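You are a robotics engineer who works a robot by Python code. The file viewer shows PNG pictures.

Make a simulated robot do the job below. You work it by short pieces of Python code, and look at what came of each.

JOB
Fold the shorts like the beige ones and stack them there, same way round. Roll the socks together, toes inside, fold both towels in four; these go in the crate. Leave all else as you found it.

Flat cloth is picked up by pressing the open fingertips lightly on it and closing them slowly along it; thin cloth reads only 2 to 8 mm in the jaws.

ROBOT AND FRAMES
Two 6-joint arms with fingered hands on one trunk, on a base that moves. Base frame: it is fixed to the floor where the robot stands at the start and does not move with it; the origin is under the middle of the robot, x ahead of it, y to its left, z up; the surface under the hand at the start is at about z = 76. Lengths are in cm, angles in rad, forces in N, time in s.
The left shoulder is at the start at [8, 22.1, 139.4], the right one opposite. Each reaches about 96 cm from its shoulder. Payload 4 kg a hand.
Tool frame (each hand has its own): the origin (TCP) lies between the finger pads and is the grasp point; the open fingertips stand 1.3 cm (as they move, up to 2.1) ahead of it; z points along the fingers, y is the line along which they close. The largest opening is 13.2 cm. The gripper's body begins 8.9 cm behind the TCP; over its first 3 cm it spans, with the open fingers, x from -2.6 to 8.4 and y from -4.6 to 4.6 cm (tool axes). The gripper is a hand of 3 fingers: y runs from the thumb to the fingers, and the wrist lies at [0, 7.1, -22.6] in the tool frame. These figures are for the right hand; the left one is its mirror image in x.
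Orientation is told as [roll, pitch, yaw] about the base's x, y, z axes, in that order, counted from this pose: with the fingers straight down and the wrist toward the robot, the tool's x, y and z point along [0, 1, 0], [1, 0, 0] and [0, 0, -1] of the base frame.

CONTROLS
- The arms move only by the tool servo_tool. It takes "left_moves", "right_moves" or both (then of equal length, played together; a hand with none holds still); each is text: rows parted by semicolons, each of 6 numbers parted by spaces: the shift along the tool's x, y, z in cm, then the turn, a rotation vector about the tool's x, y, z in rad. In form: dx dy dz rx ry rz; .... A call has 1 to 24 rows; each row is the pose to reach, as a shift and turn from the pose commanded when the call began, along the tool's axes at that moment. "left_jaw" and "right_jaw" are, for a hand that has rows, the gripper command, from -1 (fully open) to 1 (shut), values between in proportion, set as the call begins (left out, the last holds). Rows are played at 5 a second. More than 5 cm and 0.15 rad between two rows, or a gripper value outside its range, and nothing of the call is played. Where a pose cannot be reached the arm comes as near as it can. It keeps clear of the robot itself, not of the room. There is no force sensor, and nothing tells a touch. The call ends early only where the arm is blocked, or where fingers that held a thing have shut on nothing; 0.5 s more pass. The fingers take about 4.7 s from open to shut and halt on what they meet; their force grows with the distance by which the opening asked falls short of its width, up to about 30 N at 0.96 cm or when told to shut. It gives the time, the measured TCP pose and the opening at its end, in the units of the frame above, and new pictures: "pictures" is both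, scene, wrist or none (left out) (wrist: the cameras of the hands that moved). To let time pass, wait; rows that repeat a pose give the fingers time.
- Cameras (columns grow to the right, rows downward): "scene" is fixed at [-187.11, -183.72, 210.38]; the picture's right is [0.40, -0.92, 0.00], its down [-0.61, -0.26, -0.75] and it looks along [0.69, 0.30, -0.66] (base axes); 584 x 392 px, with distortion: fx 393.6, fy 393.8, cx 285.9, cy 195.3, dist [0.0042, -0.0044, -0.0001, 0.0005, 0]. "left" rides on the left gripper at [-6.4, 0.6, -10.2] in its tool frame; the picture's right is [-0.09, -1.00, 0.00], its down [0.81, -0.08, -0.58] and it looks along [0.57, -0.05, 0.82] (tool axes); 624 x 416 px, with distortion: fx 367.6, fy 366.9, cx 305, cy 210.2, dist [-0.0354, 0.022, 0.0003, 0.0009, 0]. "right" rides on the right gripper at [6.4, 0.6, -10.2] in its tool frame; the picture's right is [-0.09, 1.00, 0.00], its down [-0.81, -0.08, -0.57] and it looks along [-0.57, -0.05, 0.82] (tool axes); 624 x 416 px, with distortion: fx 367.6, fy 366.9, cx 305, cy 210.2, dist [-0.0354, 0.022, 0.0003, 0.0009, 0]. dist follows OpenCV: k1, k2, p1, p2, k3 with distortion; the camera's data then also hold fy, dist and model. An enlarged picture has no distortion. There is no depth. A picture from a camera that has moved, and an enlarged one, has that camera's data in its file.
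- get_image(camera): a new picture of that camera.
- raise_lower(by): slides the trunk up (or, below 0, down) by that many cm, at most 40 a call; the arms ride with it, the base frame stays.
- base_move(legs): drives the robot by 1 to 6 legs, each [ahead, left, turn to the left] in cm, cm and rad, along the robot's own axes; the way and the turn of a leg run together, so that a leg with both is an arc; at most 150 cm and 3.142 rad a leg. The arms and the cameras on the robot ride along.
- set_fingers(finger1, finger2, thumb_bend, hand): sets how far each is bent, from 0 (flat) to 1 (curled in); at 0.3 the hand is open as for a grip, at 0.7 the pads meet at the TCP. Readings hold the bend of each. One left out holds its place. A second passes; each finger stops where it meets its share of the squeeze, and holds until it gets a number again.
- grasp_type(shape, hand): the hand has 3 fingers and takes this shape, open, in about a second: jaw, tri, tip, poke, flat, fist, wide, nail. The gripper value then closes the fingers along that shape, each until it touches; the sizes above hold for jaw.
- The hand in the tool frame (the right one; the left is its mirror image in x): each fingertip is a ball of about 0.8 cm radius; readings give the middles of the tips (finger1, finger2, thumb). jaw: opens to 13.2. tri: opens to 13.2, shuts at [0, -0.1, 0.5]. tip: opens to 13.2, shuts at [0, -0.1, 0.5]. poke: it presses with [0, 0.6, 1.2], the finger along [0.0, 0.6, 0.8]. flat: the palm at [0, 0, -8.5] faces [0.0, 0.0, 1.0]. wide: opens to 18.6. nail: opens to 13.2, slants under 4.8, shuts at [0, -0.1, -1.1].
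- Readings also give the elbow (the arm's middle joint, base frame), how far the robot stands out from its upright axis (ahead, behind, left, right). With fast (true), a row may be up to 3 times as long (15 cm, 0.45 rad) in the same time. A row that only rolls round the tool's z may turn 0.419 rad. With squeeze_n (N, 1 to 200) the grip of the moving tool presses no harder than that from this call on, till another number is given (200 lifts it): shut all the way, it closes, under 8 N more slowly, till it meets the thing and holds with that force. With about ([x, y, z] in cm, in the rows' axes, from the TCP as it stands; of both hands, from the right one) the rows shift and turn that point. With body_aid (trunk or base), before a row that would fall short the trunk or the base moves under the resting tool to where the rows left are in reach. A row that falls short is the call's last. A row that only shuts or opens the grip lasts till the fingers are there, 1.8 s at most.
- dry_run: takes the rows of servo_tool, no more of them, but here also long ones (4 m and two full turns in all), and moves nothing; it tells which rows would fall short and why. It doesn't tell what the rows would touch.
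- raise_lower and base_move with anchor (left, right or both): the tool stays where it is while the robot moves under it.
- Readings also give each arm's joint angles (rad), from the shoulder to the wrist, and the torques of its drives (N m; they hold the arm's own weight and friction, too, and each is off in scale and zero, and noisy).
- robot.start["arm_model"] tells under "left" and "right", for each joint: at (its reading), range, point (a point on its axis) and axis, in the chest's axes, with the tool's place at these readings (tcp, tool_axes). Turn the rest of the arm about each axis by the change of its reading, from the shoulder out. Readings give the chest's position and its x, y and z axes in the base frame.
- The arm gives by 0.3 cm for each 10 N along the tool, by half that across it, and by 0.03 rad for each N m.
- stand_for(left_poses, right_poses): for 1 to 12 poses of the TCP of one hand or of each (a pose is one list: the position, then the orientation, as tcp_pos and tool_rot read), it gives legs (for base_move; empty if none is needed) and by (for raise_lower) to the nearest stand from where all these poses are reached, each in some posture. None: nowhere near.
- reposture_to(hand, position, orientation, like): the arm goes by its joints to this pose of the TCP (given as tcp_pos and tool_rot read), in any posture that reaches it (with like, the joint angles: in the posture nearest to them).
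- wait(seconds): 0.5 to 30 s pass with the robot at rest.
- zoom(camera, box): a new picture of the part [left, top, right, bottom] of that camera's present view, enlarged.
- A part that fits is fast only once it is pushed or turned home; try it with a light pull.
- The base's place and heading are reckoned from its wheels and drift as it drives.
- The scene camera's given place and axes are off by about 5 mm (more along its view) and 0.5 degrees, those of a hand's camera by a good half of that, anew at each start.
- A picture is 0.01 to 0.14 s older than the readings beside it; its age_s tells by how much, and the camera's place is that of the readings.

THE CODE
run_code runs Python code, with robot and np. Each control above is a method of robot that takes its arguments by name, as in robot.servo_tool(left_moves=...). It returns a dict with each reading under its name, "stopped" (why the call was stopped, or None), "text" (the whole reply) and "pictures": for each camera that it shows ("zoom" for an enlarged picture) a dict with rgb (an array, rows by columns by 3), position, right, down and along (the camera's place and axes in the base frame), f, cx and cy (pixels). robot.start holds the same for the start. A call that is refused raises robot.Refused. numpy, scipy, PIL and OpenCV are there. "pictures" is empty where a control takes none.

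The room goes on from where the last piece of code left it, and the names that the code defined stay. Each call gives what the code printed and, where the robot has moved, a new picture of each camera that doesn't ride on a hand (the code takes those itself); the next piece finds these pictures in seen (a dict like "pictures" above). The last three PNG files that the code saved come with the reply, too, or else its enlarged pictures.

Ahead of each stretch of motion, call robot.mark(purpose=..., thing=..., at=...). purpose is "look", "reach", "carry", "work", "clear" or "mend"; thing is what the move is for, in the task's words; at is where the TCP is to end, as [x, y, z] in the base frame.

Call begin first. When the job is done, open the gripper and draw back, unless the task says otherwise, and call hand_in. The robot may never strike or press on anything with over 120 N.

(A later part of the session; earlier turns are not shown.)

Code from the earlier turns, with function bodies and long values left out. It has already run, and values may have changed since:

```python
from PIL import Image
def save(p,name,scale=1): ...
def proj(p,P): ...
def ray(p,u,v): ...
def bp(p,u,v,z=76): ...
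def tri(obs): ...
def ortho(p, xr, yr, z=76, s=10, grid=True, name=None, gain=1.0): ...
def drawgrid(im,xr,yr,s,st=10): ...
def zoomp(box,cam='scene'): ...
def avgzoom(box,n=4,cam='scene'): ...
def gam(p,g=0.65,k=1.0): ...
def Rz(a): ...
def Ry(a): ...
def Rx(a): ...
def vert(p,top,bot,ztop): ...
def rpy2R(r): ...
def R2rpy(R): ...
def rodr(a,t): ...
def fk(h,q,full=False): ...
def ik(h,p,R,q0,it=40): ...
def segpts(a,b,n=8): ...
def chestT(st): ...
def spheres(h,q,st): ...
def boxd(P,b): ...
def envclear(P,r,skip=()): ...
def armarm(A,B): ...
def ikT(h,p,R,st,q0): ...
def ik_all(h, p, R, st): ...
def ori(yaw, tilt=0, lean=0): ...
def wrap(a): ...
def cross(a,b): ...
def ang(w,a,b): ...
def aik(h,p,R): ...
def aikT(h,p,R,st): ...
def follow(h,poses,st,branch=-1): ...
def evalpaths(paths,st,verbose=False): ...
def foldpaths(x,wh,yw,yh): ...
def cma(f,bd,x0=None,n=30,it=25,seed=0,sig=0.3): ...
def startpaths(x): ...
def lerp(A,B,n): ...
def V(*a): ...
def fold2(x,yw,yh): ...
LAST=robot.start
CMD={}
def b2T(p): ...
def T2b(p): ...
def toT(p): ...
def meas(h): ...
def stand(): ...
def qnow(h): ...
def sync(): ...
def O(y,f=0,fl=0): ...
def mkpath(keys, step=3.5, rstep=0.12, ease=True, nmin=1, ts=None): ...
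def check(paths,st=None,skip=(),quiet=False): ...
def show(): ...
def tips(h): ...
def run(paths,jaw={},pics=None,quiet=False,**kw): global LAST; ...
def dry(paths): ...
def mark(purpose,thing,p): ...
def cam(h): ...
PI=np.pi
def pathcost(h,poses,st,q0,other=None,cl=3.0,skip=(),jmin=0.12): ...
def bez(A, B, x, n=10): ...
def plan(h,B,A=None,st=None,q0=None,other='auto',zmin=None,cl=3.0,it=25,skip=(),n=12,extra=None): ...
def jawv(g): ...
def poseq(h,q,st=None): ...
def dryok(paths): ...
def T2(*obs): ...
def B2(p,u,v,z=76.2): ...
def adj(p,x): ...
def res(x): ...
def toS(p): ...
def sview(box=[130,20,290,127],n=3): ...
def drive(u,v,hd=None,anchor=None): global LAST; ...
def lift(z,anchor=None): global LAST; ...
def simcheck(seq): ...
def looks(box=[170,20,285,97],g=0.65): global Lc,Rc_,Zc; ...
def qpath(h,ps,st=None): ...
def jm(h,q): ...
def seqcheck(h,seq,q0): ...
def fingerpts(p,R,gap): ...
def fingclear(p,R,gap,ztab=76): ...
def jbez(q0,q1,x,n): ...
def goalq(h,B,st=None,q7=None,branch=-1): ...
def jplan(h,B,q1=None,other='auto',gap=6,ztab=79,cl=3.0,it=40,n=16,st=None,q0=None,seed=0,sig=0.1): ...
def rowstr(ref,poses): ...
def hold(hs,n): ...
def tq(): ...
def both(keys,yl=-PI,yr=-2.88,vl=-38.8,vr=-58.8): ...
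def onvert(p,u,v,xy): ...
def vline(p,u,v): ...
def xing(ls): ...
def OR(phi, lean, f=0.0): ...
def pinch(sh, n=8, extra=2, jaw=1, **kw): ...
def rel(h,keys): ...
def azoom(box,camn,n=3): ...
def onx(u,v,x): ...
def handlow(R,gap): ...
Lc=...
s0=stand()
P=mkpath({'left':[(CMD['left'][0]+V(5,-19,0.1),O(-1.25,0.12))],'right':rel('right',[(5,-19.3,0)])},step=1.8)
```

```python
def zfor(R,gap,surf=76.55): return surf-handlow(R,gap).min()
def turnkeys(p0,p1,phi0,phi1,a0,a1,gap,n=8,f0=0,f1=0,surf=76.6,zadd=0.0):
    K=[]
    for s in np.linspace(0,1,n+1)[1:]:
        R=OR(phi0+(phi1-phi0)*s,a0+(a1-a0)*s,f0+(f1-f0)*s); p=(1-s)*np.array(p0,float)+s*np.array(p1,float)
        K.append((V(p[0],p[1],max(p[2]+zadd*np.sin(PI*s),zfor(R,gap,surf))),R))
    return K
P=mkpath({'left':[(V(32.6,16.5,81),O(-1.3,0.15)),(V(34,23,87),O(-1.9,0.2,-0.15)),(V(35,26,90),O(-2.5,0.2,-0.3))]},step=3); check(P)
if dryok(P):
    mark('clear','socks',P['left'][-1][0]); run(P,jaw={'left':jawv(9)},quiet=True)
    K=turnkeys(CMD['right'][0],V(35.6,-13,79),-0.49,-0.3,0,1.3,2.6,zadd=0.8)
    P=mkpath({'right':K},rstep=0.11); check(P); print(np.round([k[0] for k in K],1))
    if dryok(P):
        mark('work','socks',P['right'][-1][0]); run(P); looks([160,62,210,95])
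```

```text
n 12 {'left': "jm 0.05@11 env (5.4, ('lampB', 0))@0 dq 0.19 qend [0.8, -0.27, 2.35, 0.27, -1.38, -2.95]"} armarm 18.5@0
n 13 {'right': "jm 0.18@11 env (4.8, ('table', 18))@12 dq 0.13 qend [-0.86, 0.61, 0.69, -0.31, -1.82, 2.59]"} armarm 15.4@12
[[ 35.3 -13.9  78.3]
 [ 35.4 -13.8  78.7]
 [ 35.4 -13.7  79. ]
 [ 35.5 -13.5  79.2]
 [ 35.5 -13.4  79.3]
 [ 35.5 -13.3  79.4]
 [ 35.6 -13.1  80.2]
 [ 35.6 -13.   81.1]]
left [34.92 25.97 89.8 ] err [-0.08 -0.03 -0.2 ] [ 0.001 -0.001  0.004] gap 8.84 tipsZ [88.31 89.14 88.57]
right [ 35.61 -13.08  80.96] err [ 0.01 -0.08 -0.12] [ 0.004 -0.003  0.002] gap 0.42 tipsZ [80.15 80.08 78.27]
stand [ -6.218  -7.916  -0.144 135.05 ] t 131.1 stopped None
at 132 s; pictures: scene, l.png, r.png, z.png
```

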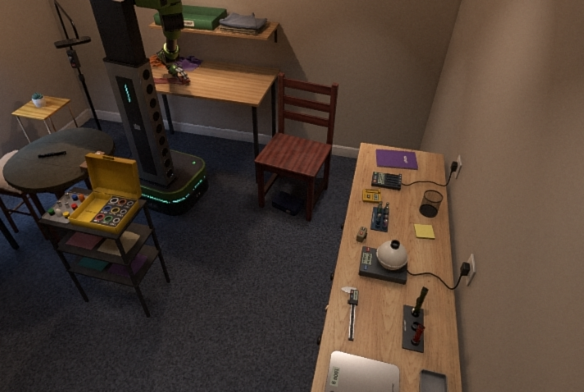

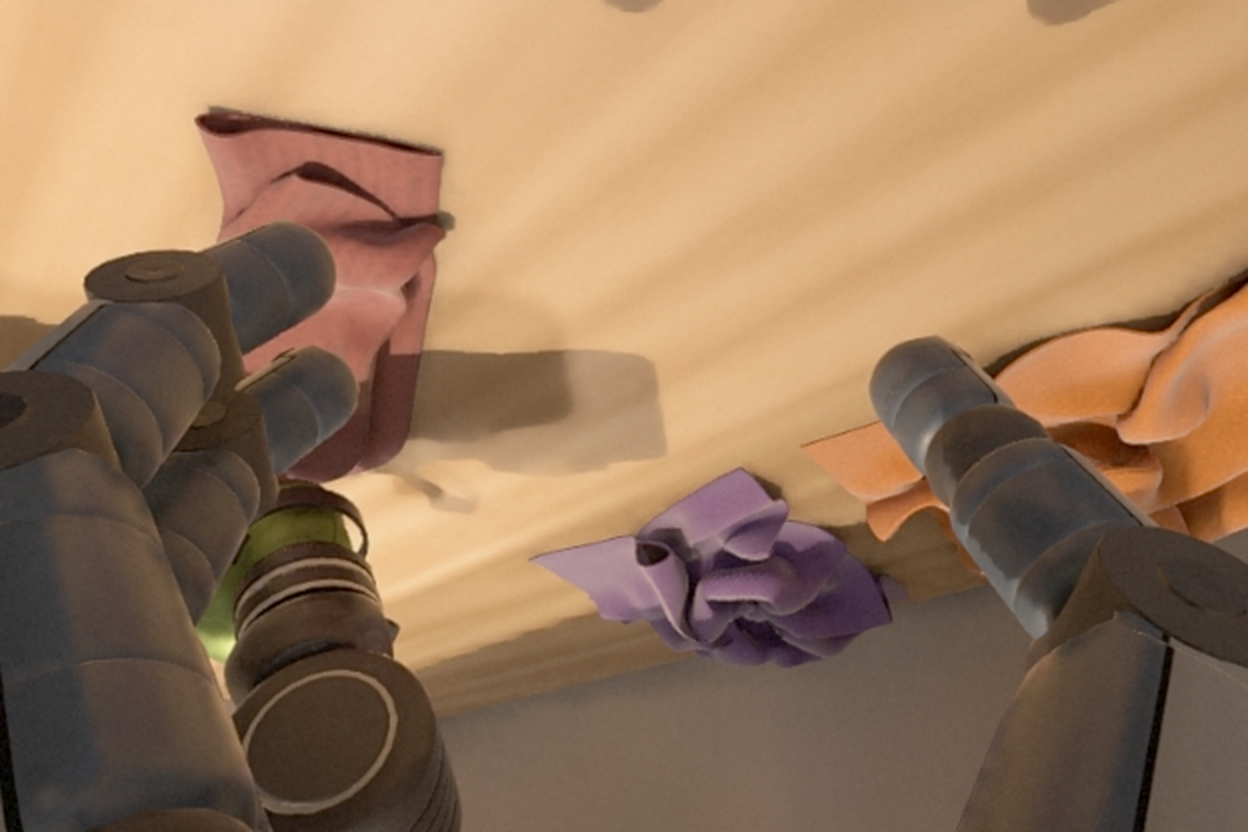

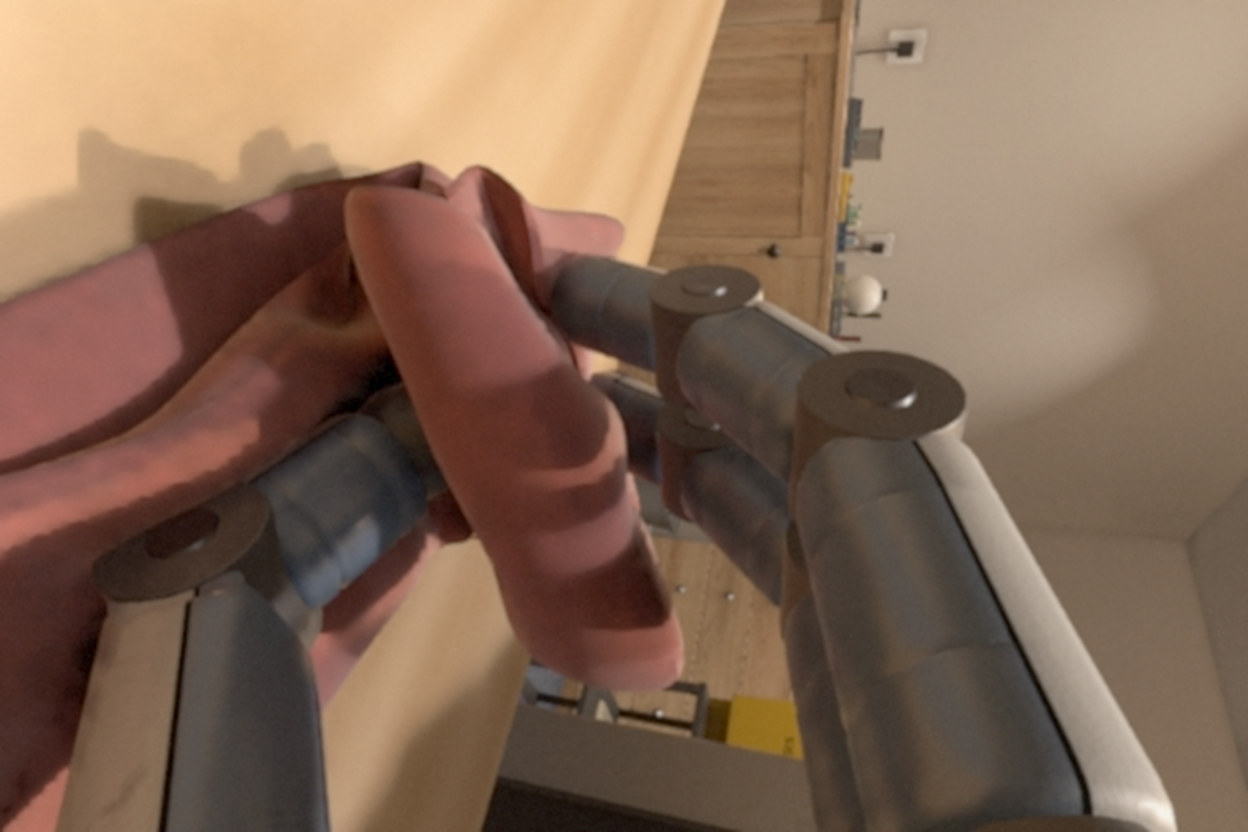

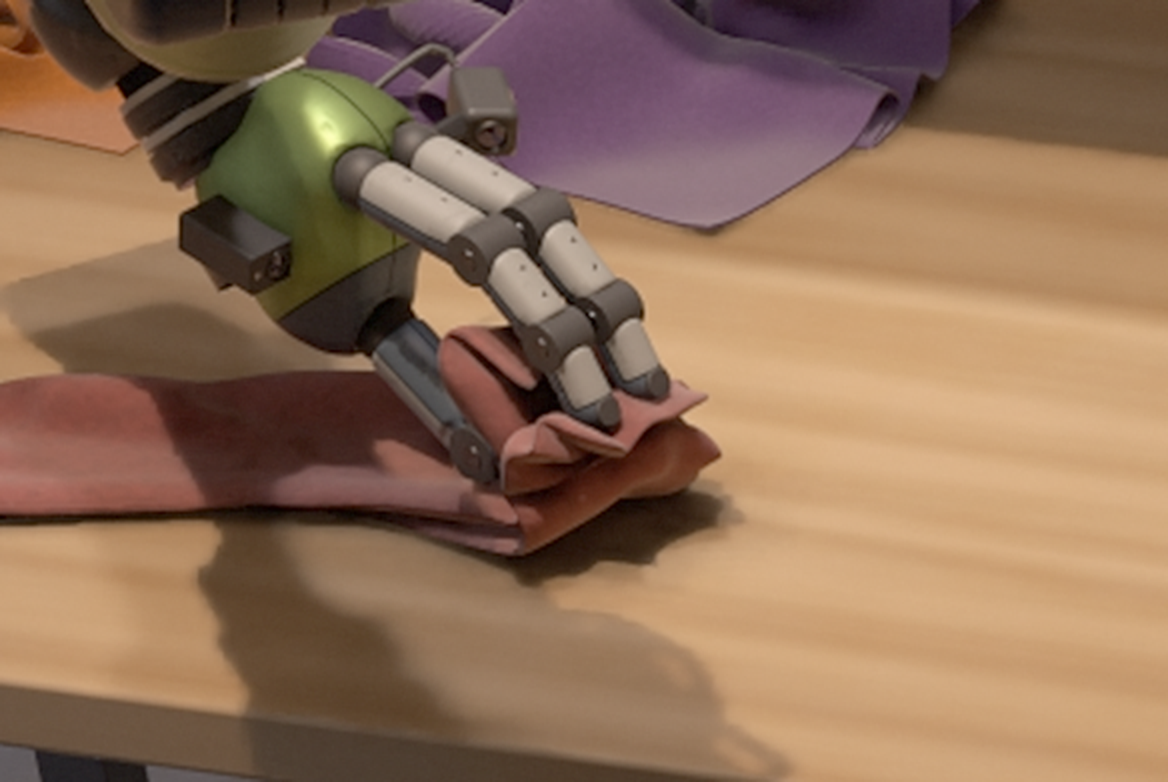

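```python
def release(gap=3.2,up=1.4,back=5.0,rise=1.5):
    p,R=CMD['right']; d=-R[:,2].copy(); d[2]=0; d/=np.linalg.norm(d)
    P=mkpath({'right':[(p+V(0,0,up*0.7)+d*0.6,R),(p+V(0,0,up)+d*2,R),(p+V(0,0,up+rise)+d*back,R)]},step=0.8,ts=[1,2,3]); return run(P,jaw={'right':jawv(gap)},quiet=True)
mark('work','socks',CMD['right'][0]+V(1,5,3)); release(); show(); looks([165,68,201,92])
```

```text
left [34.93 25.98 89.79] err [-0.07 -0.02 -0.21] [ 0.001 -0.001  0.004] gap 8.84 tipsZ [88.3  89.13 88.56]
right [37.08 -8.36 83.83] err [ 0.   -0.14 -0.15] [0.001 0.    0.002] gap 3.33 tipsZ [85.24 85.18 80.58]
stand [ -6.192  -7.879  -0.144 135.05 ] t 135.6 stopped None
at 136 s; pictures: scene, l.png, r.png, z.png
```

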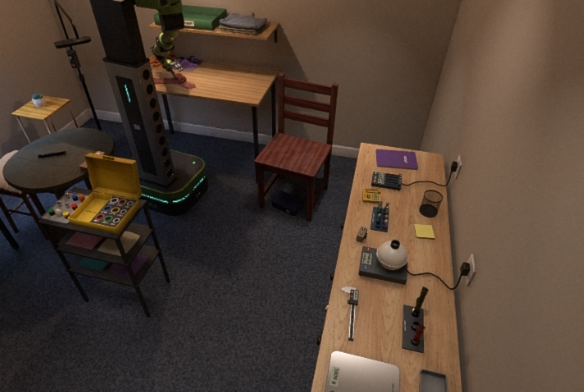

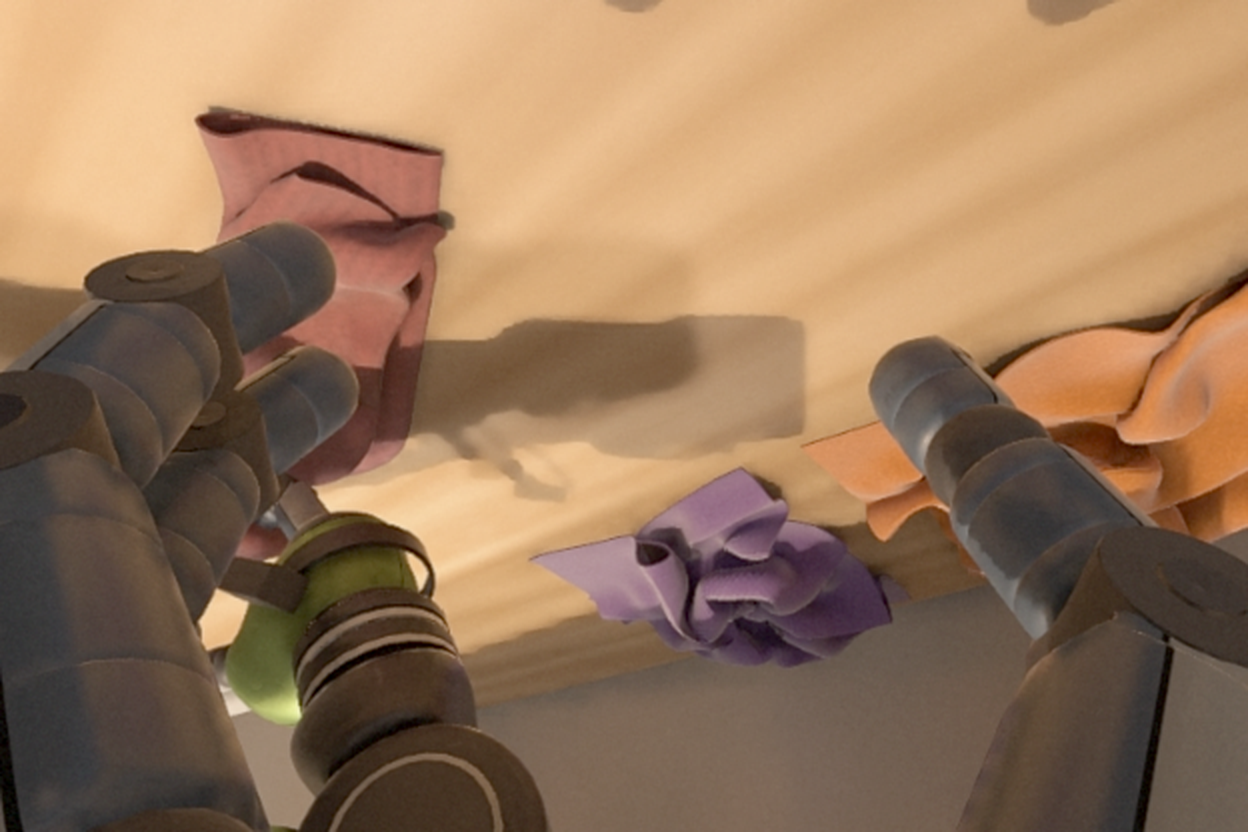

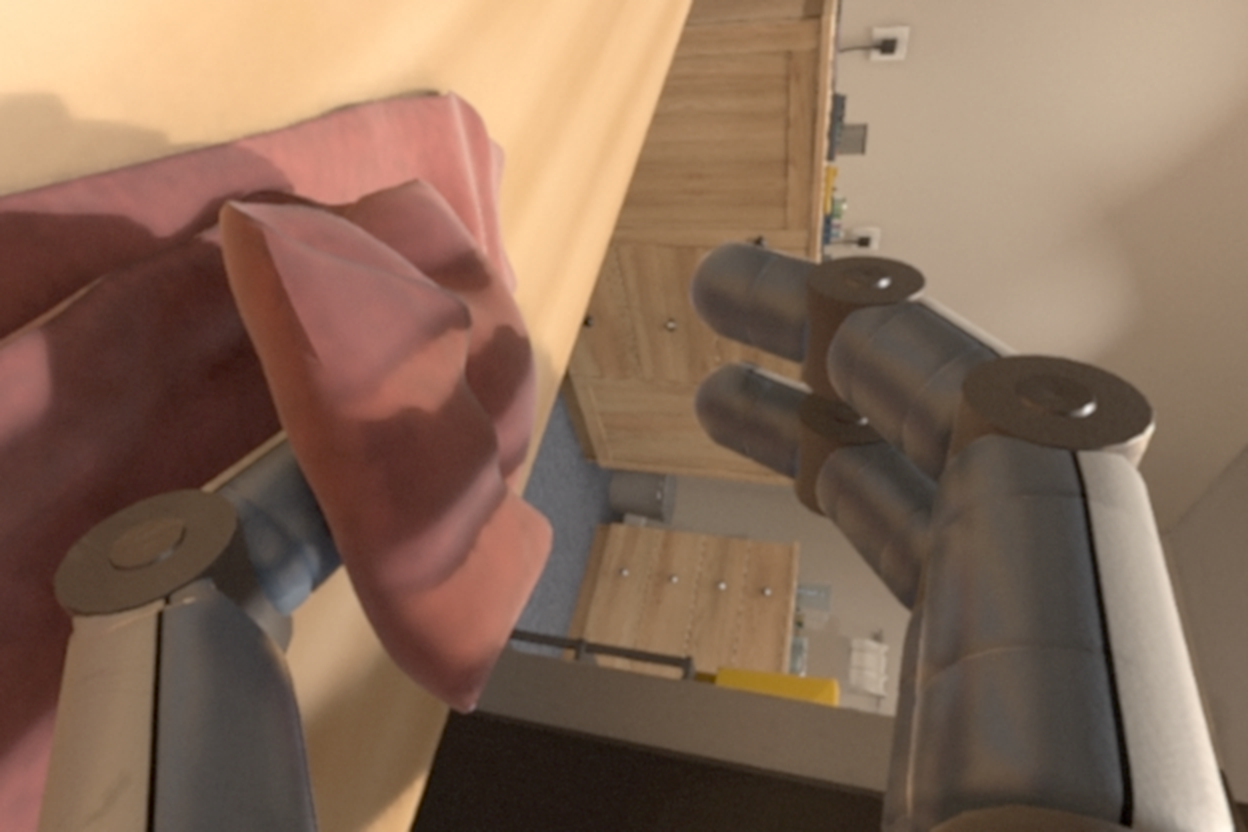

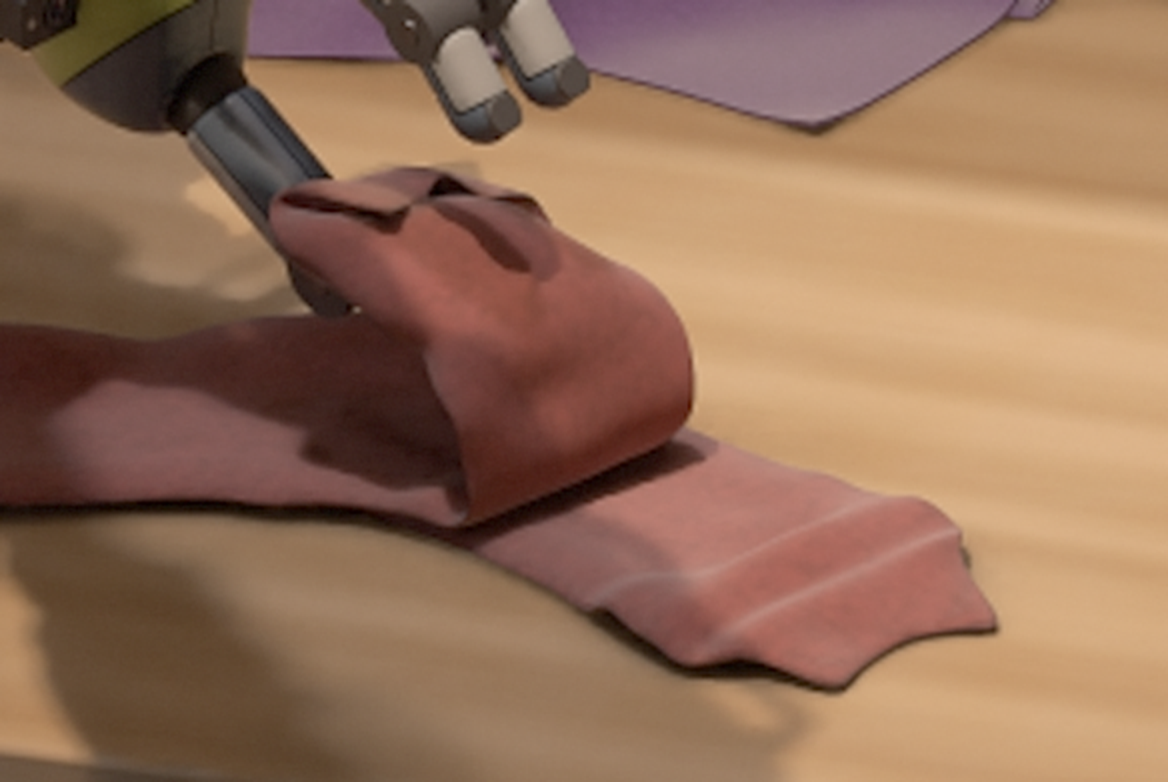

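```python
def sock_o(p,z=76.3,name='o0.png',xr=(22,55),yr=(-32,20),s=20): 
    im=ortho(gam(p),xr,yr,z,s,False); Image.fromarray(drawgrid(im,xr,yr,s,5)).save(name)
Zk=sview([150,62,205,99],4); sock_o(Zk)
print('lower toe',B2(Zc,838,688,76.15),B2(Zc,996,629,76.15),'upper fold',B2(Zc,465,525,76.5),B2(Zc,690,420,76.7),'upper end',T2((Zc,275,205),(Rc_,465,708)))
print(tips('right'))
print('check vs wrist: cuff',B2(Lc,443,152,76.2),B2(Lc,197,120,76.5),' lower side',B2(Rc_,450,93,76.5),B2(Rc_,0,195,76.2),'purple',B2(Zc,818,130,76.2))
```

```text
lower toe [ 28.8 -19.6  76.2] [ 32.6 -21.9  76.2] upper fold [33.4 -8.  76.5] [ 39.6 -10.9  76.7] upper end (array([35.89, -3.18, 82.74]), [0.12, 0.12])
[[37.912 -9.747 86.04 ]
 [35.582 -9.09  85.984]
 [37.166 -8.115 81.379]]
check vs wrist: cuff [34.  17.7 76.2] [27.5 13.2 76.5]  lower side [ 36.5 -19.   76.5] [41.6 -7.2 76.2] purple [56.3 -6.4 76.2]
at 136 s; pictures: o0.png
```

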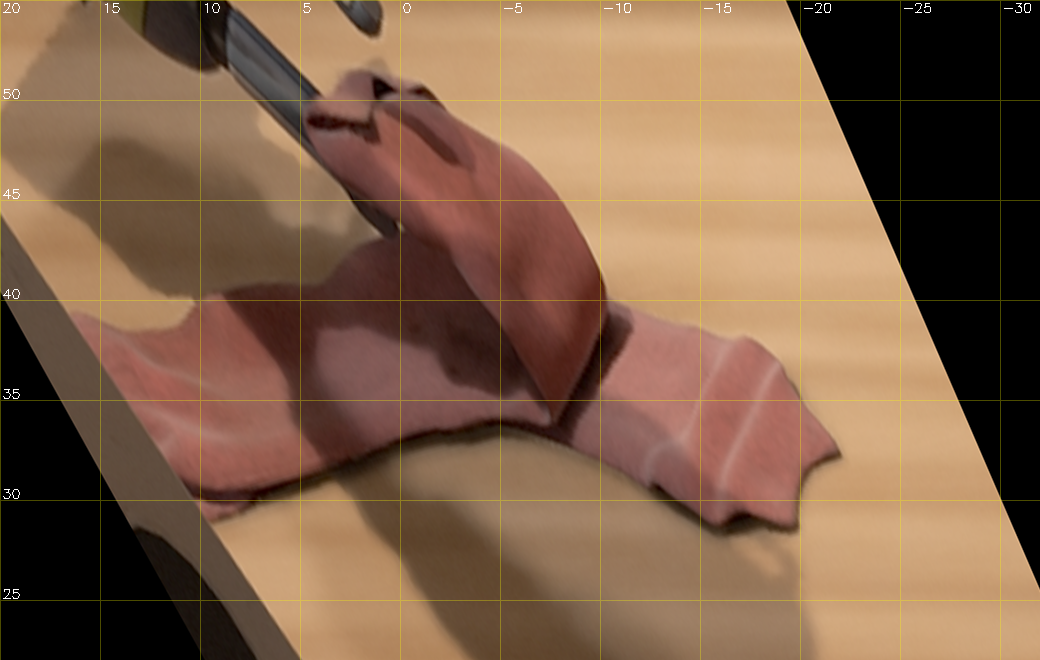

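```python
def bytip(tip,R,gap,which='thumb'):
    o=V(0,-(gap/2+0.85),0.42) if which=='thumb' else V(0,gap/2+0.75,0.5)
    return np.array(tip,float)-R@o
K=[]
for t,a,g in[((36.3,-10.3,81.5),1.05,3.8),((35.2,-13,80.3),0.6,4.5),((34.3,-15,78.3),0.2,5),((34.3,-15,78.2),0.0,5)]:
    R=OR(-0.4,a); K.append((bytip(t,R,g),R))
P=mkpath({'right':K},step=2,rstep=0.1); check(P); print([round(p[2]+handlow(R,5).min(),1) for p,R in P['right']])
if dryok(P):
    mark('mend','socks',P['right'][-1][0]); run(P,jaw={'right':jawv(5)},quiet=True)
    P=mkpath({'right':[(CMD['right'][0]+V(0.3,0.6,2),OR(-0.4,-0.05)),(CMD['right'][0]+V(0,0,5.5),OR(-0.42,-0.05))]},step=1.2); run(P); looks([165,68,201,92])
```

```text
n 14 {'right': "jm 0.09@3 env (7.1, ('shelf', 14))@3 dq 0.23 qend [-0.34, -0.16, 1.94, 0.57, -1.38, 2.18]"} armarm 13.2@0
[np.float64(79.3), np.float64(79.7), np.float64(80.2), np.float64(80.2), np.float64(80.1), np.float64(79.9), np.float64(79.5), np.float64(79.2), np.float64(78.6), np.float64(78.0), np.float64(77.5), np.float64(77.4), np.float64(77.3), np.float64(77.3)]
left [34.92 25.92 89.82] err [-0.08 -0.08 -0.18] [ 0.003 -0.     0.005] gap 8.84 tipsZ [88.33 89.15 88.59]
right [ 32.93 -18.16  84.04] err [-0.06 -0.07 -0.08] [0.    0.    0.003] gap 5.04 tipsZ [82.64 82.67 83.  ]
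stand [ -6.305  -8.024  -0.144 135.05 ] t 140.8 stopped None
at 141 s; pictures: scene, l.png, r.png, z.png
```

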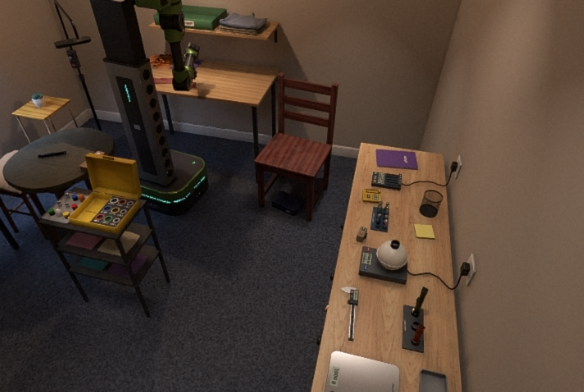

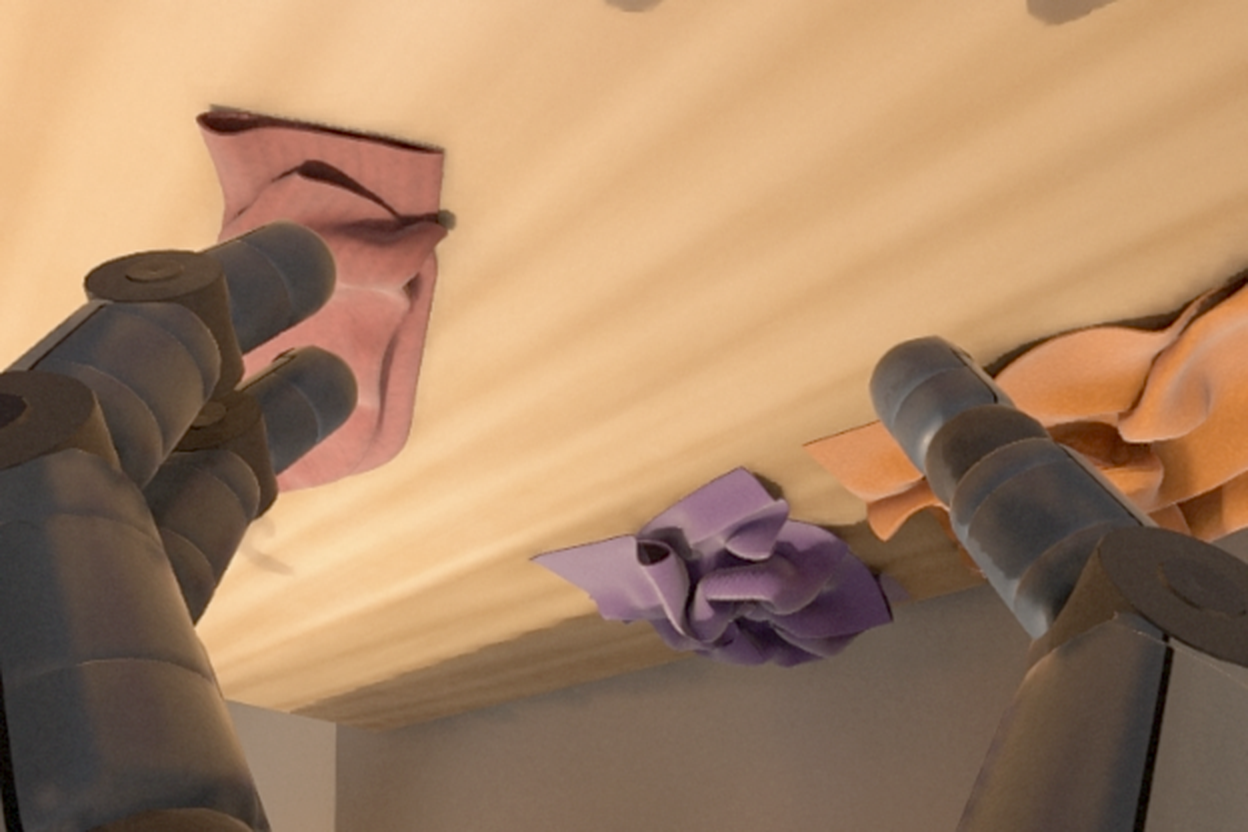

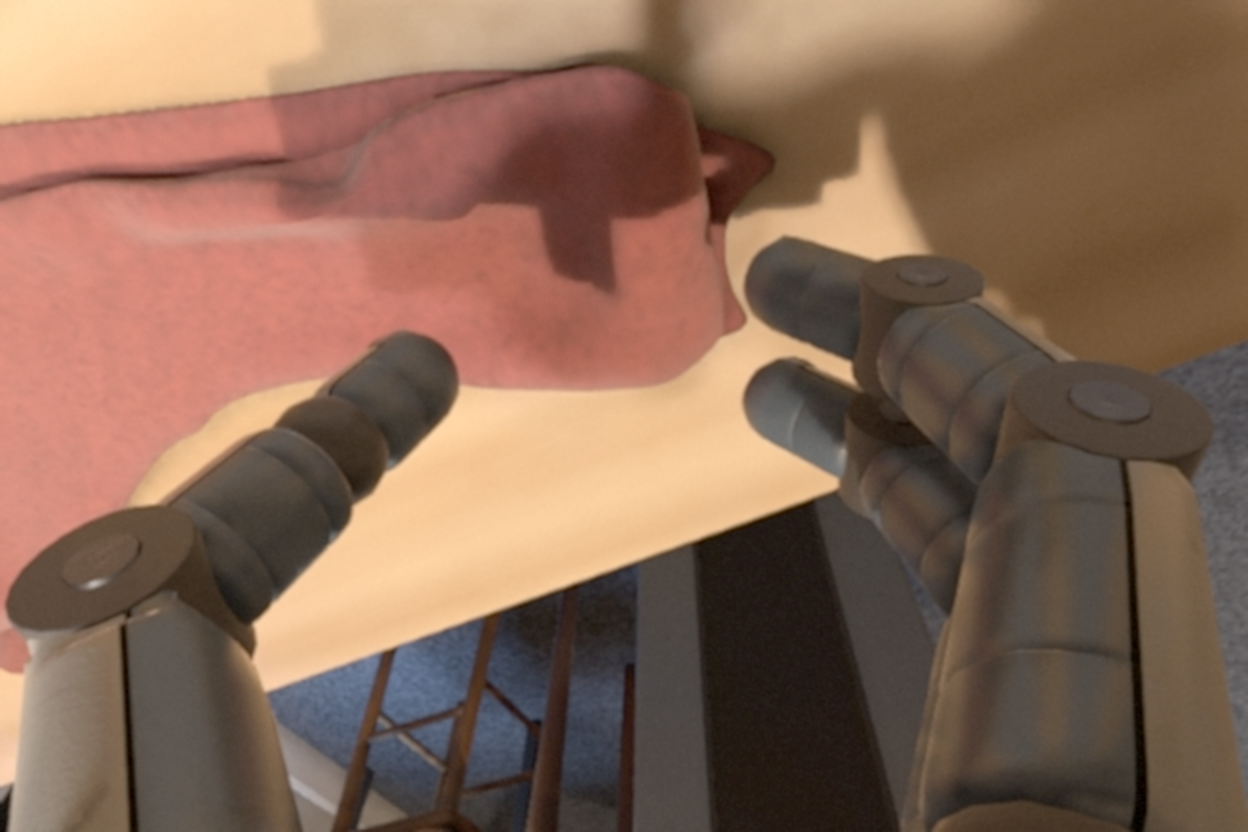

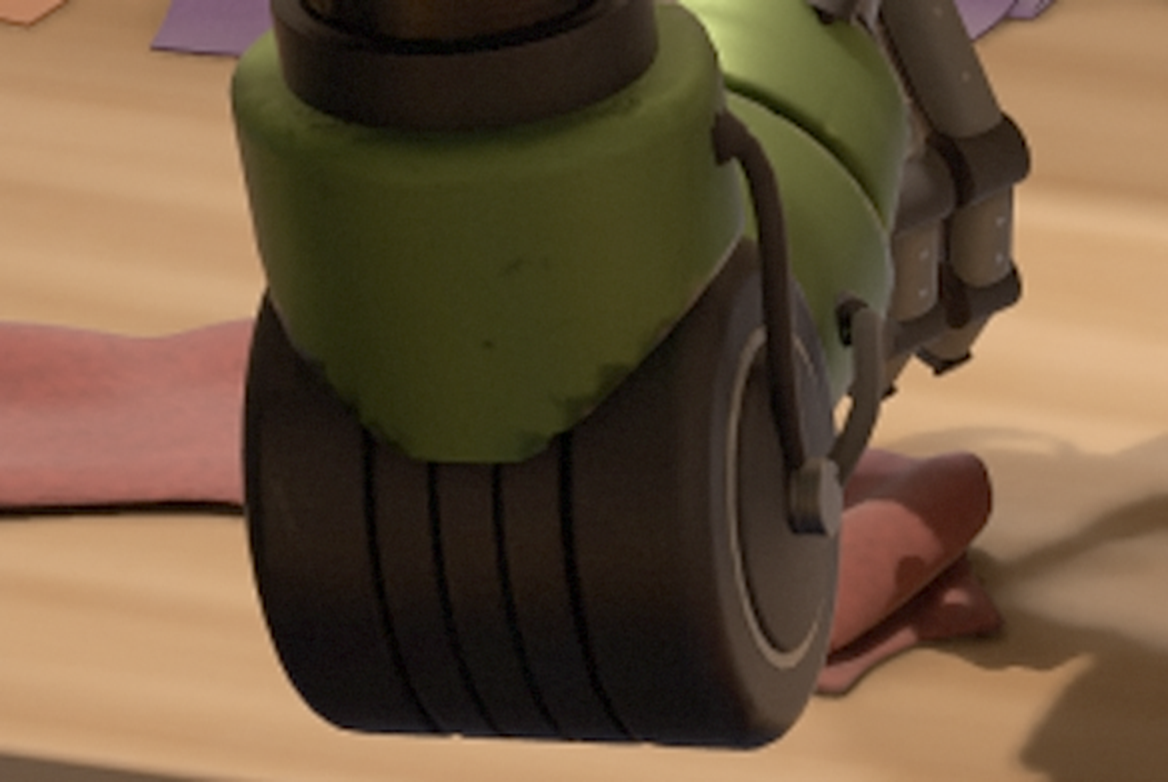

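```python
sock_o(Rc_,76.5)
print('tips',B2(Rc_,775,160,76.15),B2(Rc_,746,322,76.15),'notch',B2(Rc_,727,235,76.15),'upper end',B2(Rc_,705,170,77.5),B2(Rc_,712,280,77.3))
def dvec(phi): return V(-np.sin(phi),np.cos(phi),0)
def grab_rear(rear,phi,gap,z=77.35,shift=None,n=None,sq=12,high=3.5):
    # rear: where the finger centres land; thumb lands gap+1.6 ahead and stays put
    d=dvec(phi); c=V(rear[0],rear[1],z)+d*(gap/2+0.75); R=OR(phi,0)
    P=mkpath({'right':[(c+V(0,0,high),R),(c,R)]},step=1.3,rstep=0.1); 
    if not dryok(P): return False
    run(P,jaw={'right':jawv(gap)},quiet=True)
    return pinch({'right':-(gap/2-0.5) if shift is None else shift},n=n or int(gap*1.6+1),extra=2,jaw=0.97,squeeze_n=sq)
mark('reach','socks',V(32,-18,77.4)); grab_rear((30.9,-20.7),-0.45,3.3); print(LAST['right_fingertips']); Rc_=cam('right'); save(gam(Rc_),'r.png',2)
```

```text
tips [ 32.5 -22.   76.2] [ 28.8 -19.7  76.2] notch [ 31.3 -20.2  76.2] upper end [ 33.4 -20.5  77.5] [ 30.8 -19.5  77.3]
left [34.83 25.97 89.85] err [-0.17 -0.03 -0.15] [ 0.001 -0.001  0.004] gap 8.84 tipsZ [88.36 89.19 88.62]
right [ 32.48 -17.48  77.56] err [0.03 0.02 0.21] [ 0.006 -0.003  0.002] gap 0.08 tipsZ [76.18 76.22 76.41]
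stand [ -6.346  -7.957  -0.144 135.05 ] t 144.8 stopped None
[[1.21, 0.42, 0.58], [-1.17, 0.41, 0.54], [0.06, -1.12, 0.36]]
at 146 s; pictures: scene, o0.png, r.png
```

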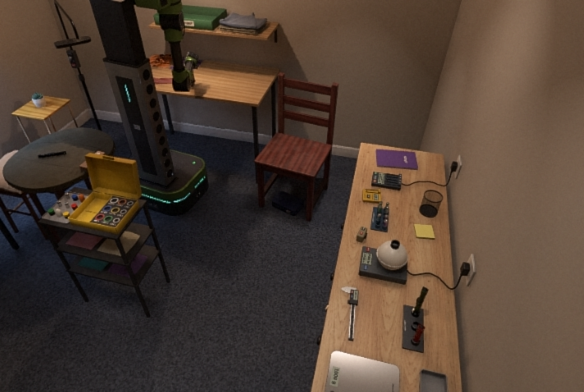

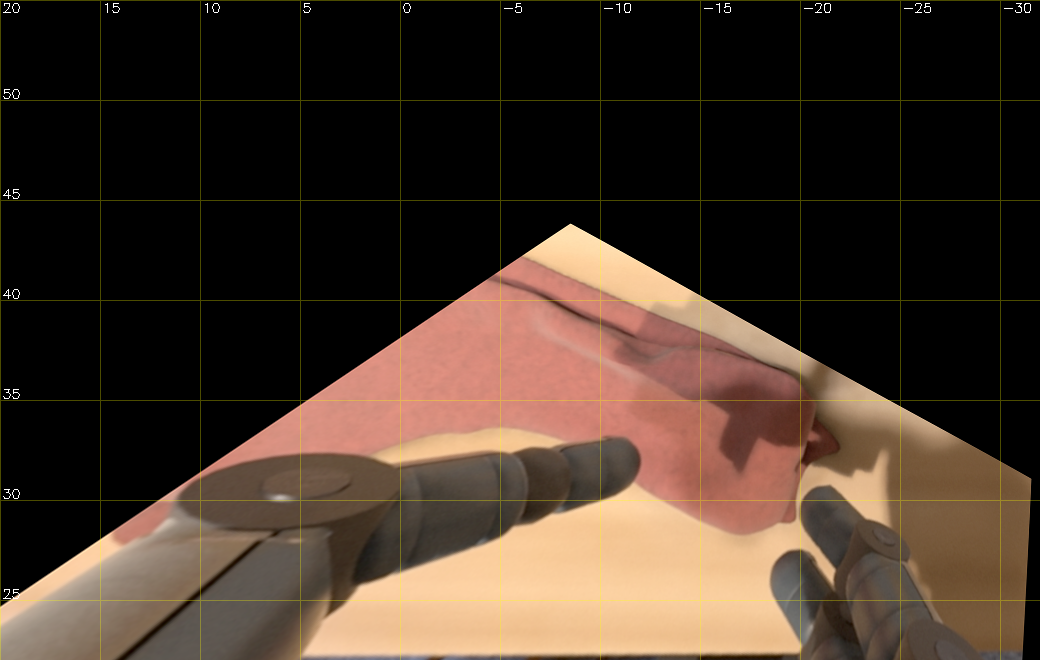

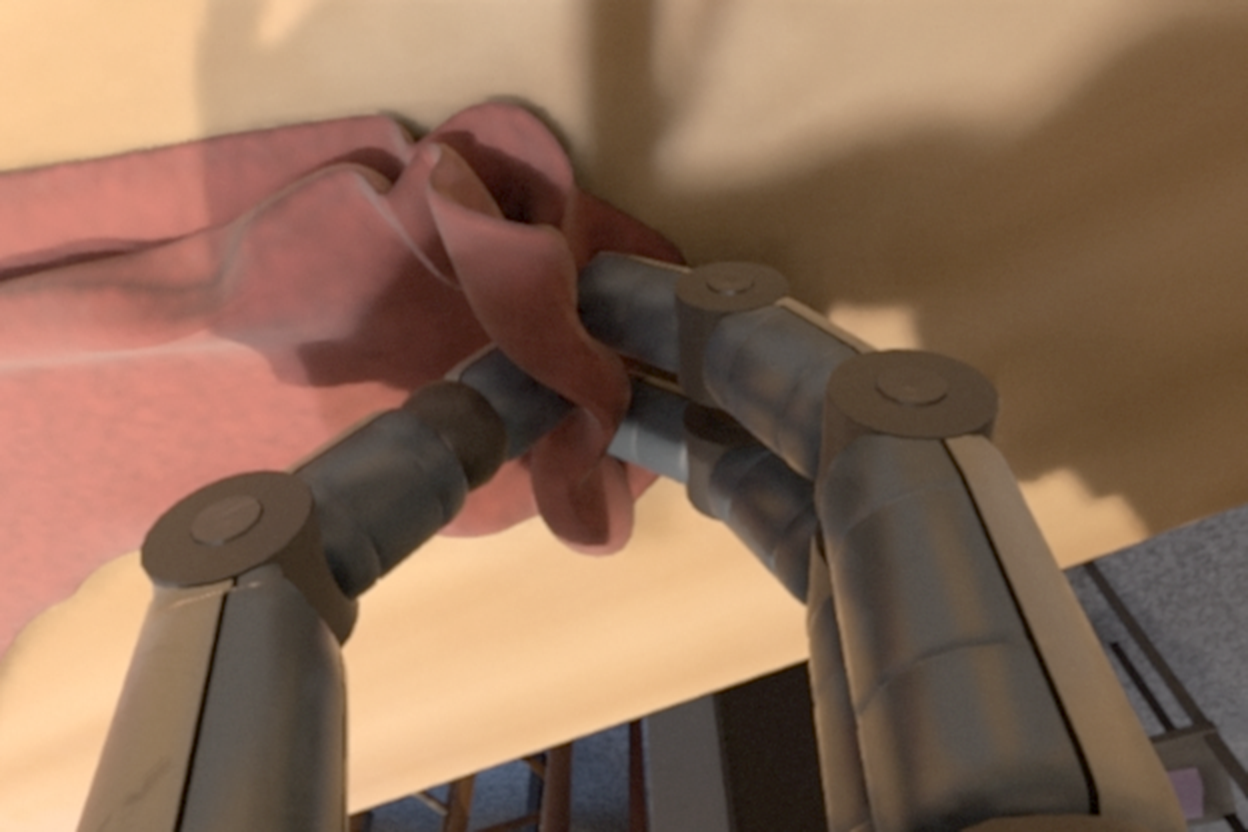

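```python
def carry_over(phi0,phi1,dist,h,lean,zend,side=0.0,n=8,pull=0.0):
    p0=CMD['right'][0]; K=[]
    for s in np.linspace(0,1,n+1)[1:]:
        a=PI*s; phi=phi0+(phi1-phi0)*s; x=dist*(1-np.cos(a))/2
        d=dvec(phi0) if s<=0.5 else None
        q=p0+(dvec(phi0)*x if s<=0.5 else dvec(phi0)*dist/2+dvec(phi1)*(x-dist/2))+V(side*s,0,0)
        q[2]=p0[2]+(zend-p0[2])*s+h*np.sin(a); K.append((q,OR(phi,lean*s)))
    return K
P=mkpath({'right':carry_over(-0.45,-0.42,8.8,3.6,0.75,78.7)},step=1.3,rstep=0.1); check(P)
if dryok(P):
    mark('work','socks',P['right'][-1][0]); run(P); looks([165,68,201,92])
```

```text
n 10 {'right': "jm 0.32@7 env (7.3, ('table', 18))@9 dq 0.13 qend [-0.78, 0.38, 1.25, -0.02, -1.68, 2.62]"} armarm 19.3@9
left [34.88 25.99 89.84] err [-0.12 -0.01 -0.16] [ 0.003 -0.     0.005] gap 8.84 tipsZ [88.35 89.17 88.61]
right [36.1  -9.54 78.65] err [-0.05 -0.01 -0.05] [ 0.001  0.001 -0.002] gap 0.05 tipsZ [77.71 77.74 77.02]
stand [ -6.208  -7.917  -0.144 135.05 ] t 151.8 stopped None
at 152 s; pictures: scene, l.png, r.png, z.png
```

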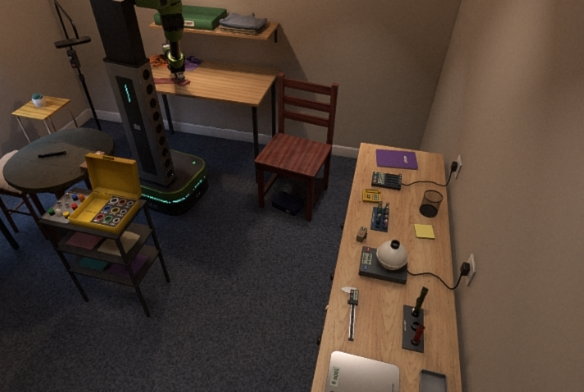

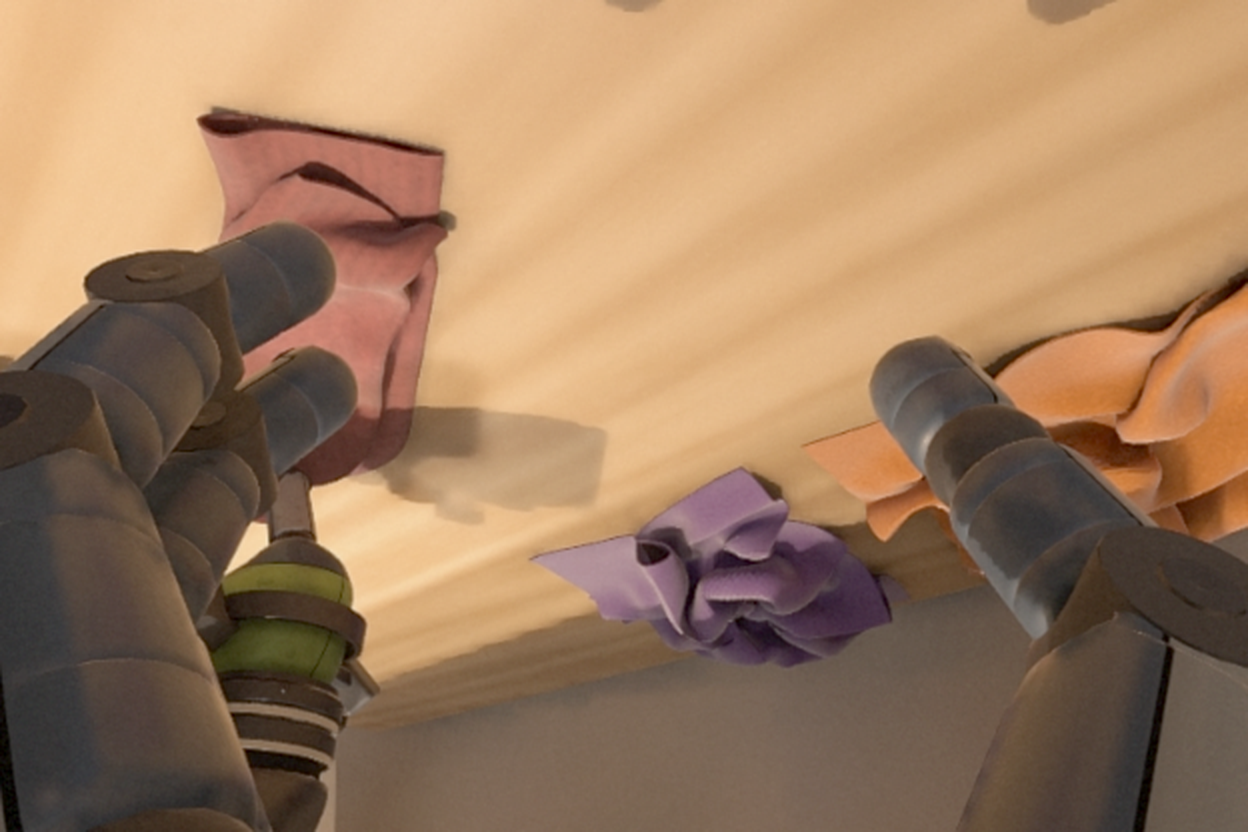

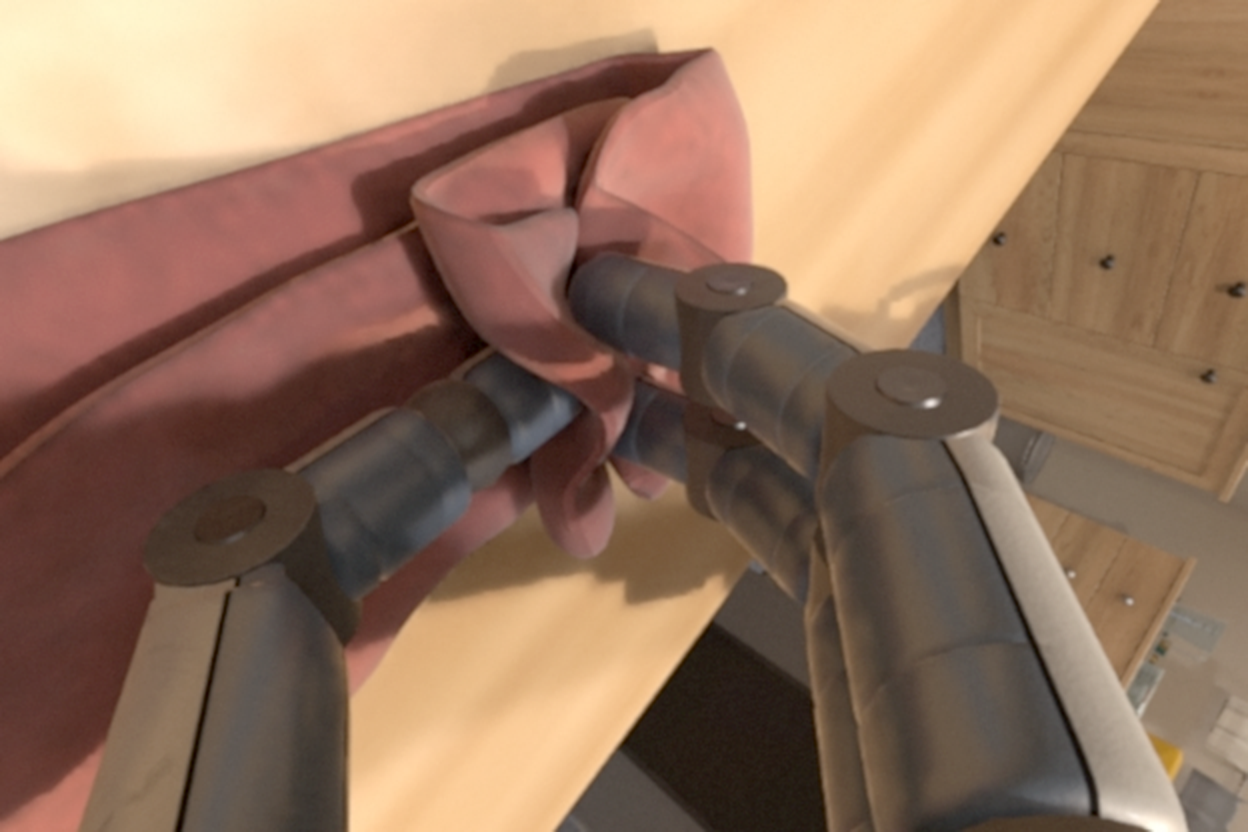

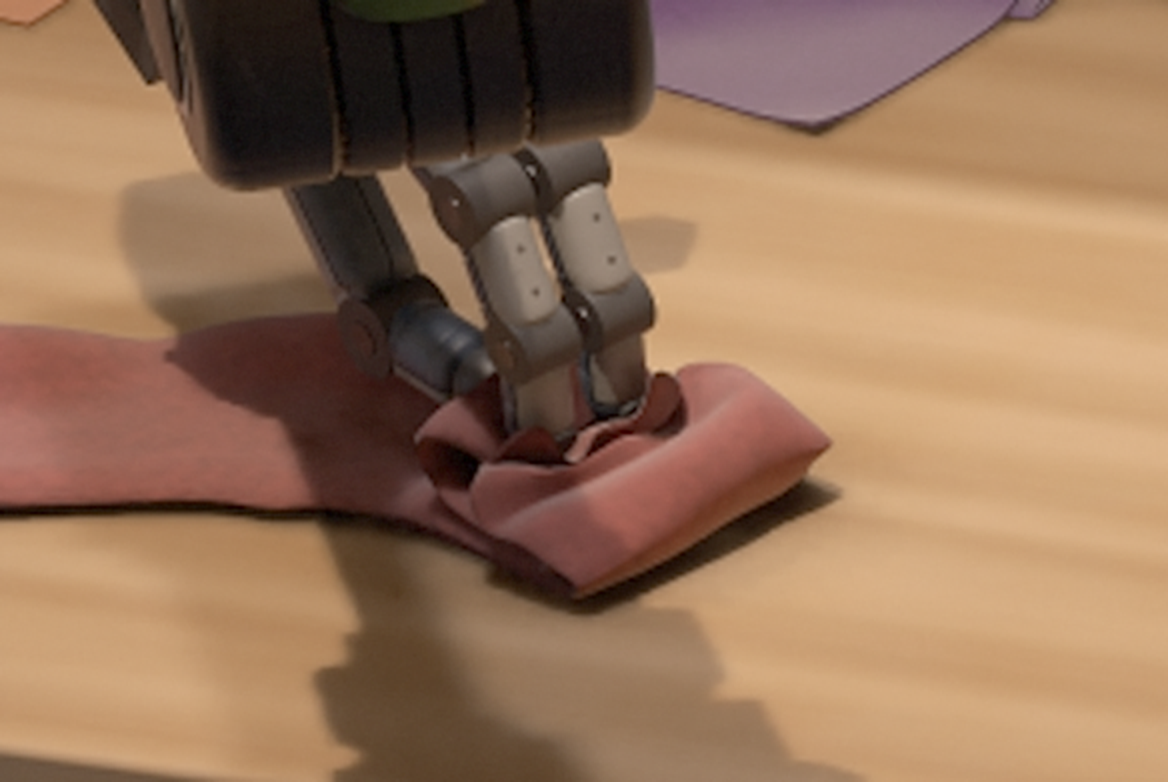

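```python
def letgo(phi,lean,gap=3.0,fwd=2.2,up=5):
    p,R=CMD['right']; d=dvec(phi)
    K=[(p+d*fwd*0.5+V(0,0,0.5),OR(phi,lean*0.85)),(p+d*fwd+V(0,0,0.9),OR(phi,lean*0.6))]
    P=mkpath({'right':K},step=0.4,rstep=0.06,ease=False); run(P,jaw={'right':jawv(gap)},quiet=True)
    K=[(p+d*(fwd+1)+V(0,0,3.2),OR(phi,lean*0.35)),(p+d*(fwd-3)+V(0,0,up+1.5),OR(phi,0.1))]
    P=mkpath({'right':K},step=1.5,rstep=0.1); return run(P)
letgo(-0.42,0.75); looks([165,68,201,92])
```

```text
left [34.84 25.93 89.88] err [-0.16 -0.07 -0.12] [ 0.003 -0.     0.004] gap 8.84 tipsZ [88.39 89.21 88.65]
right [ 35.74 -10.33  85.12] err [-0.08 -0.08 -0.08] [-0.002 -0.001 -0.   ] gap 3.04 tipsZ [84.03 84.09 83.75]
stand [ -6.295  -8.025  -0.144 135.05 ] t 155.3 stopped None
at 155 s; pictures: scene, l.png, r.png, z.png
```

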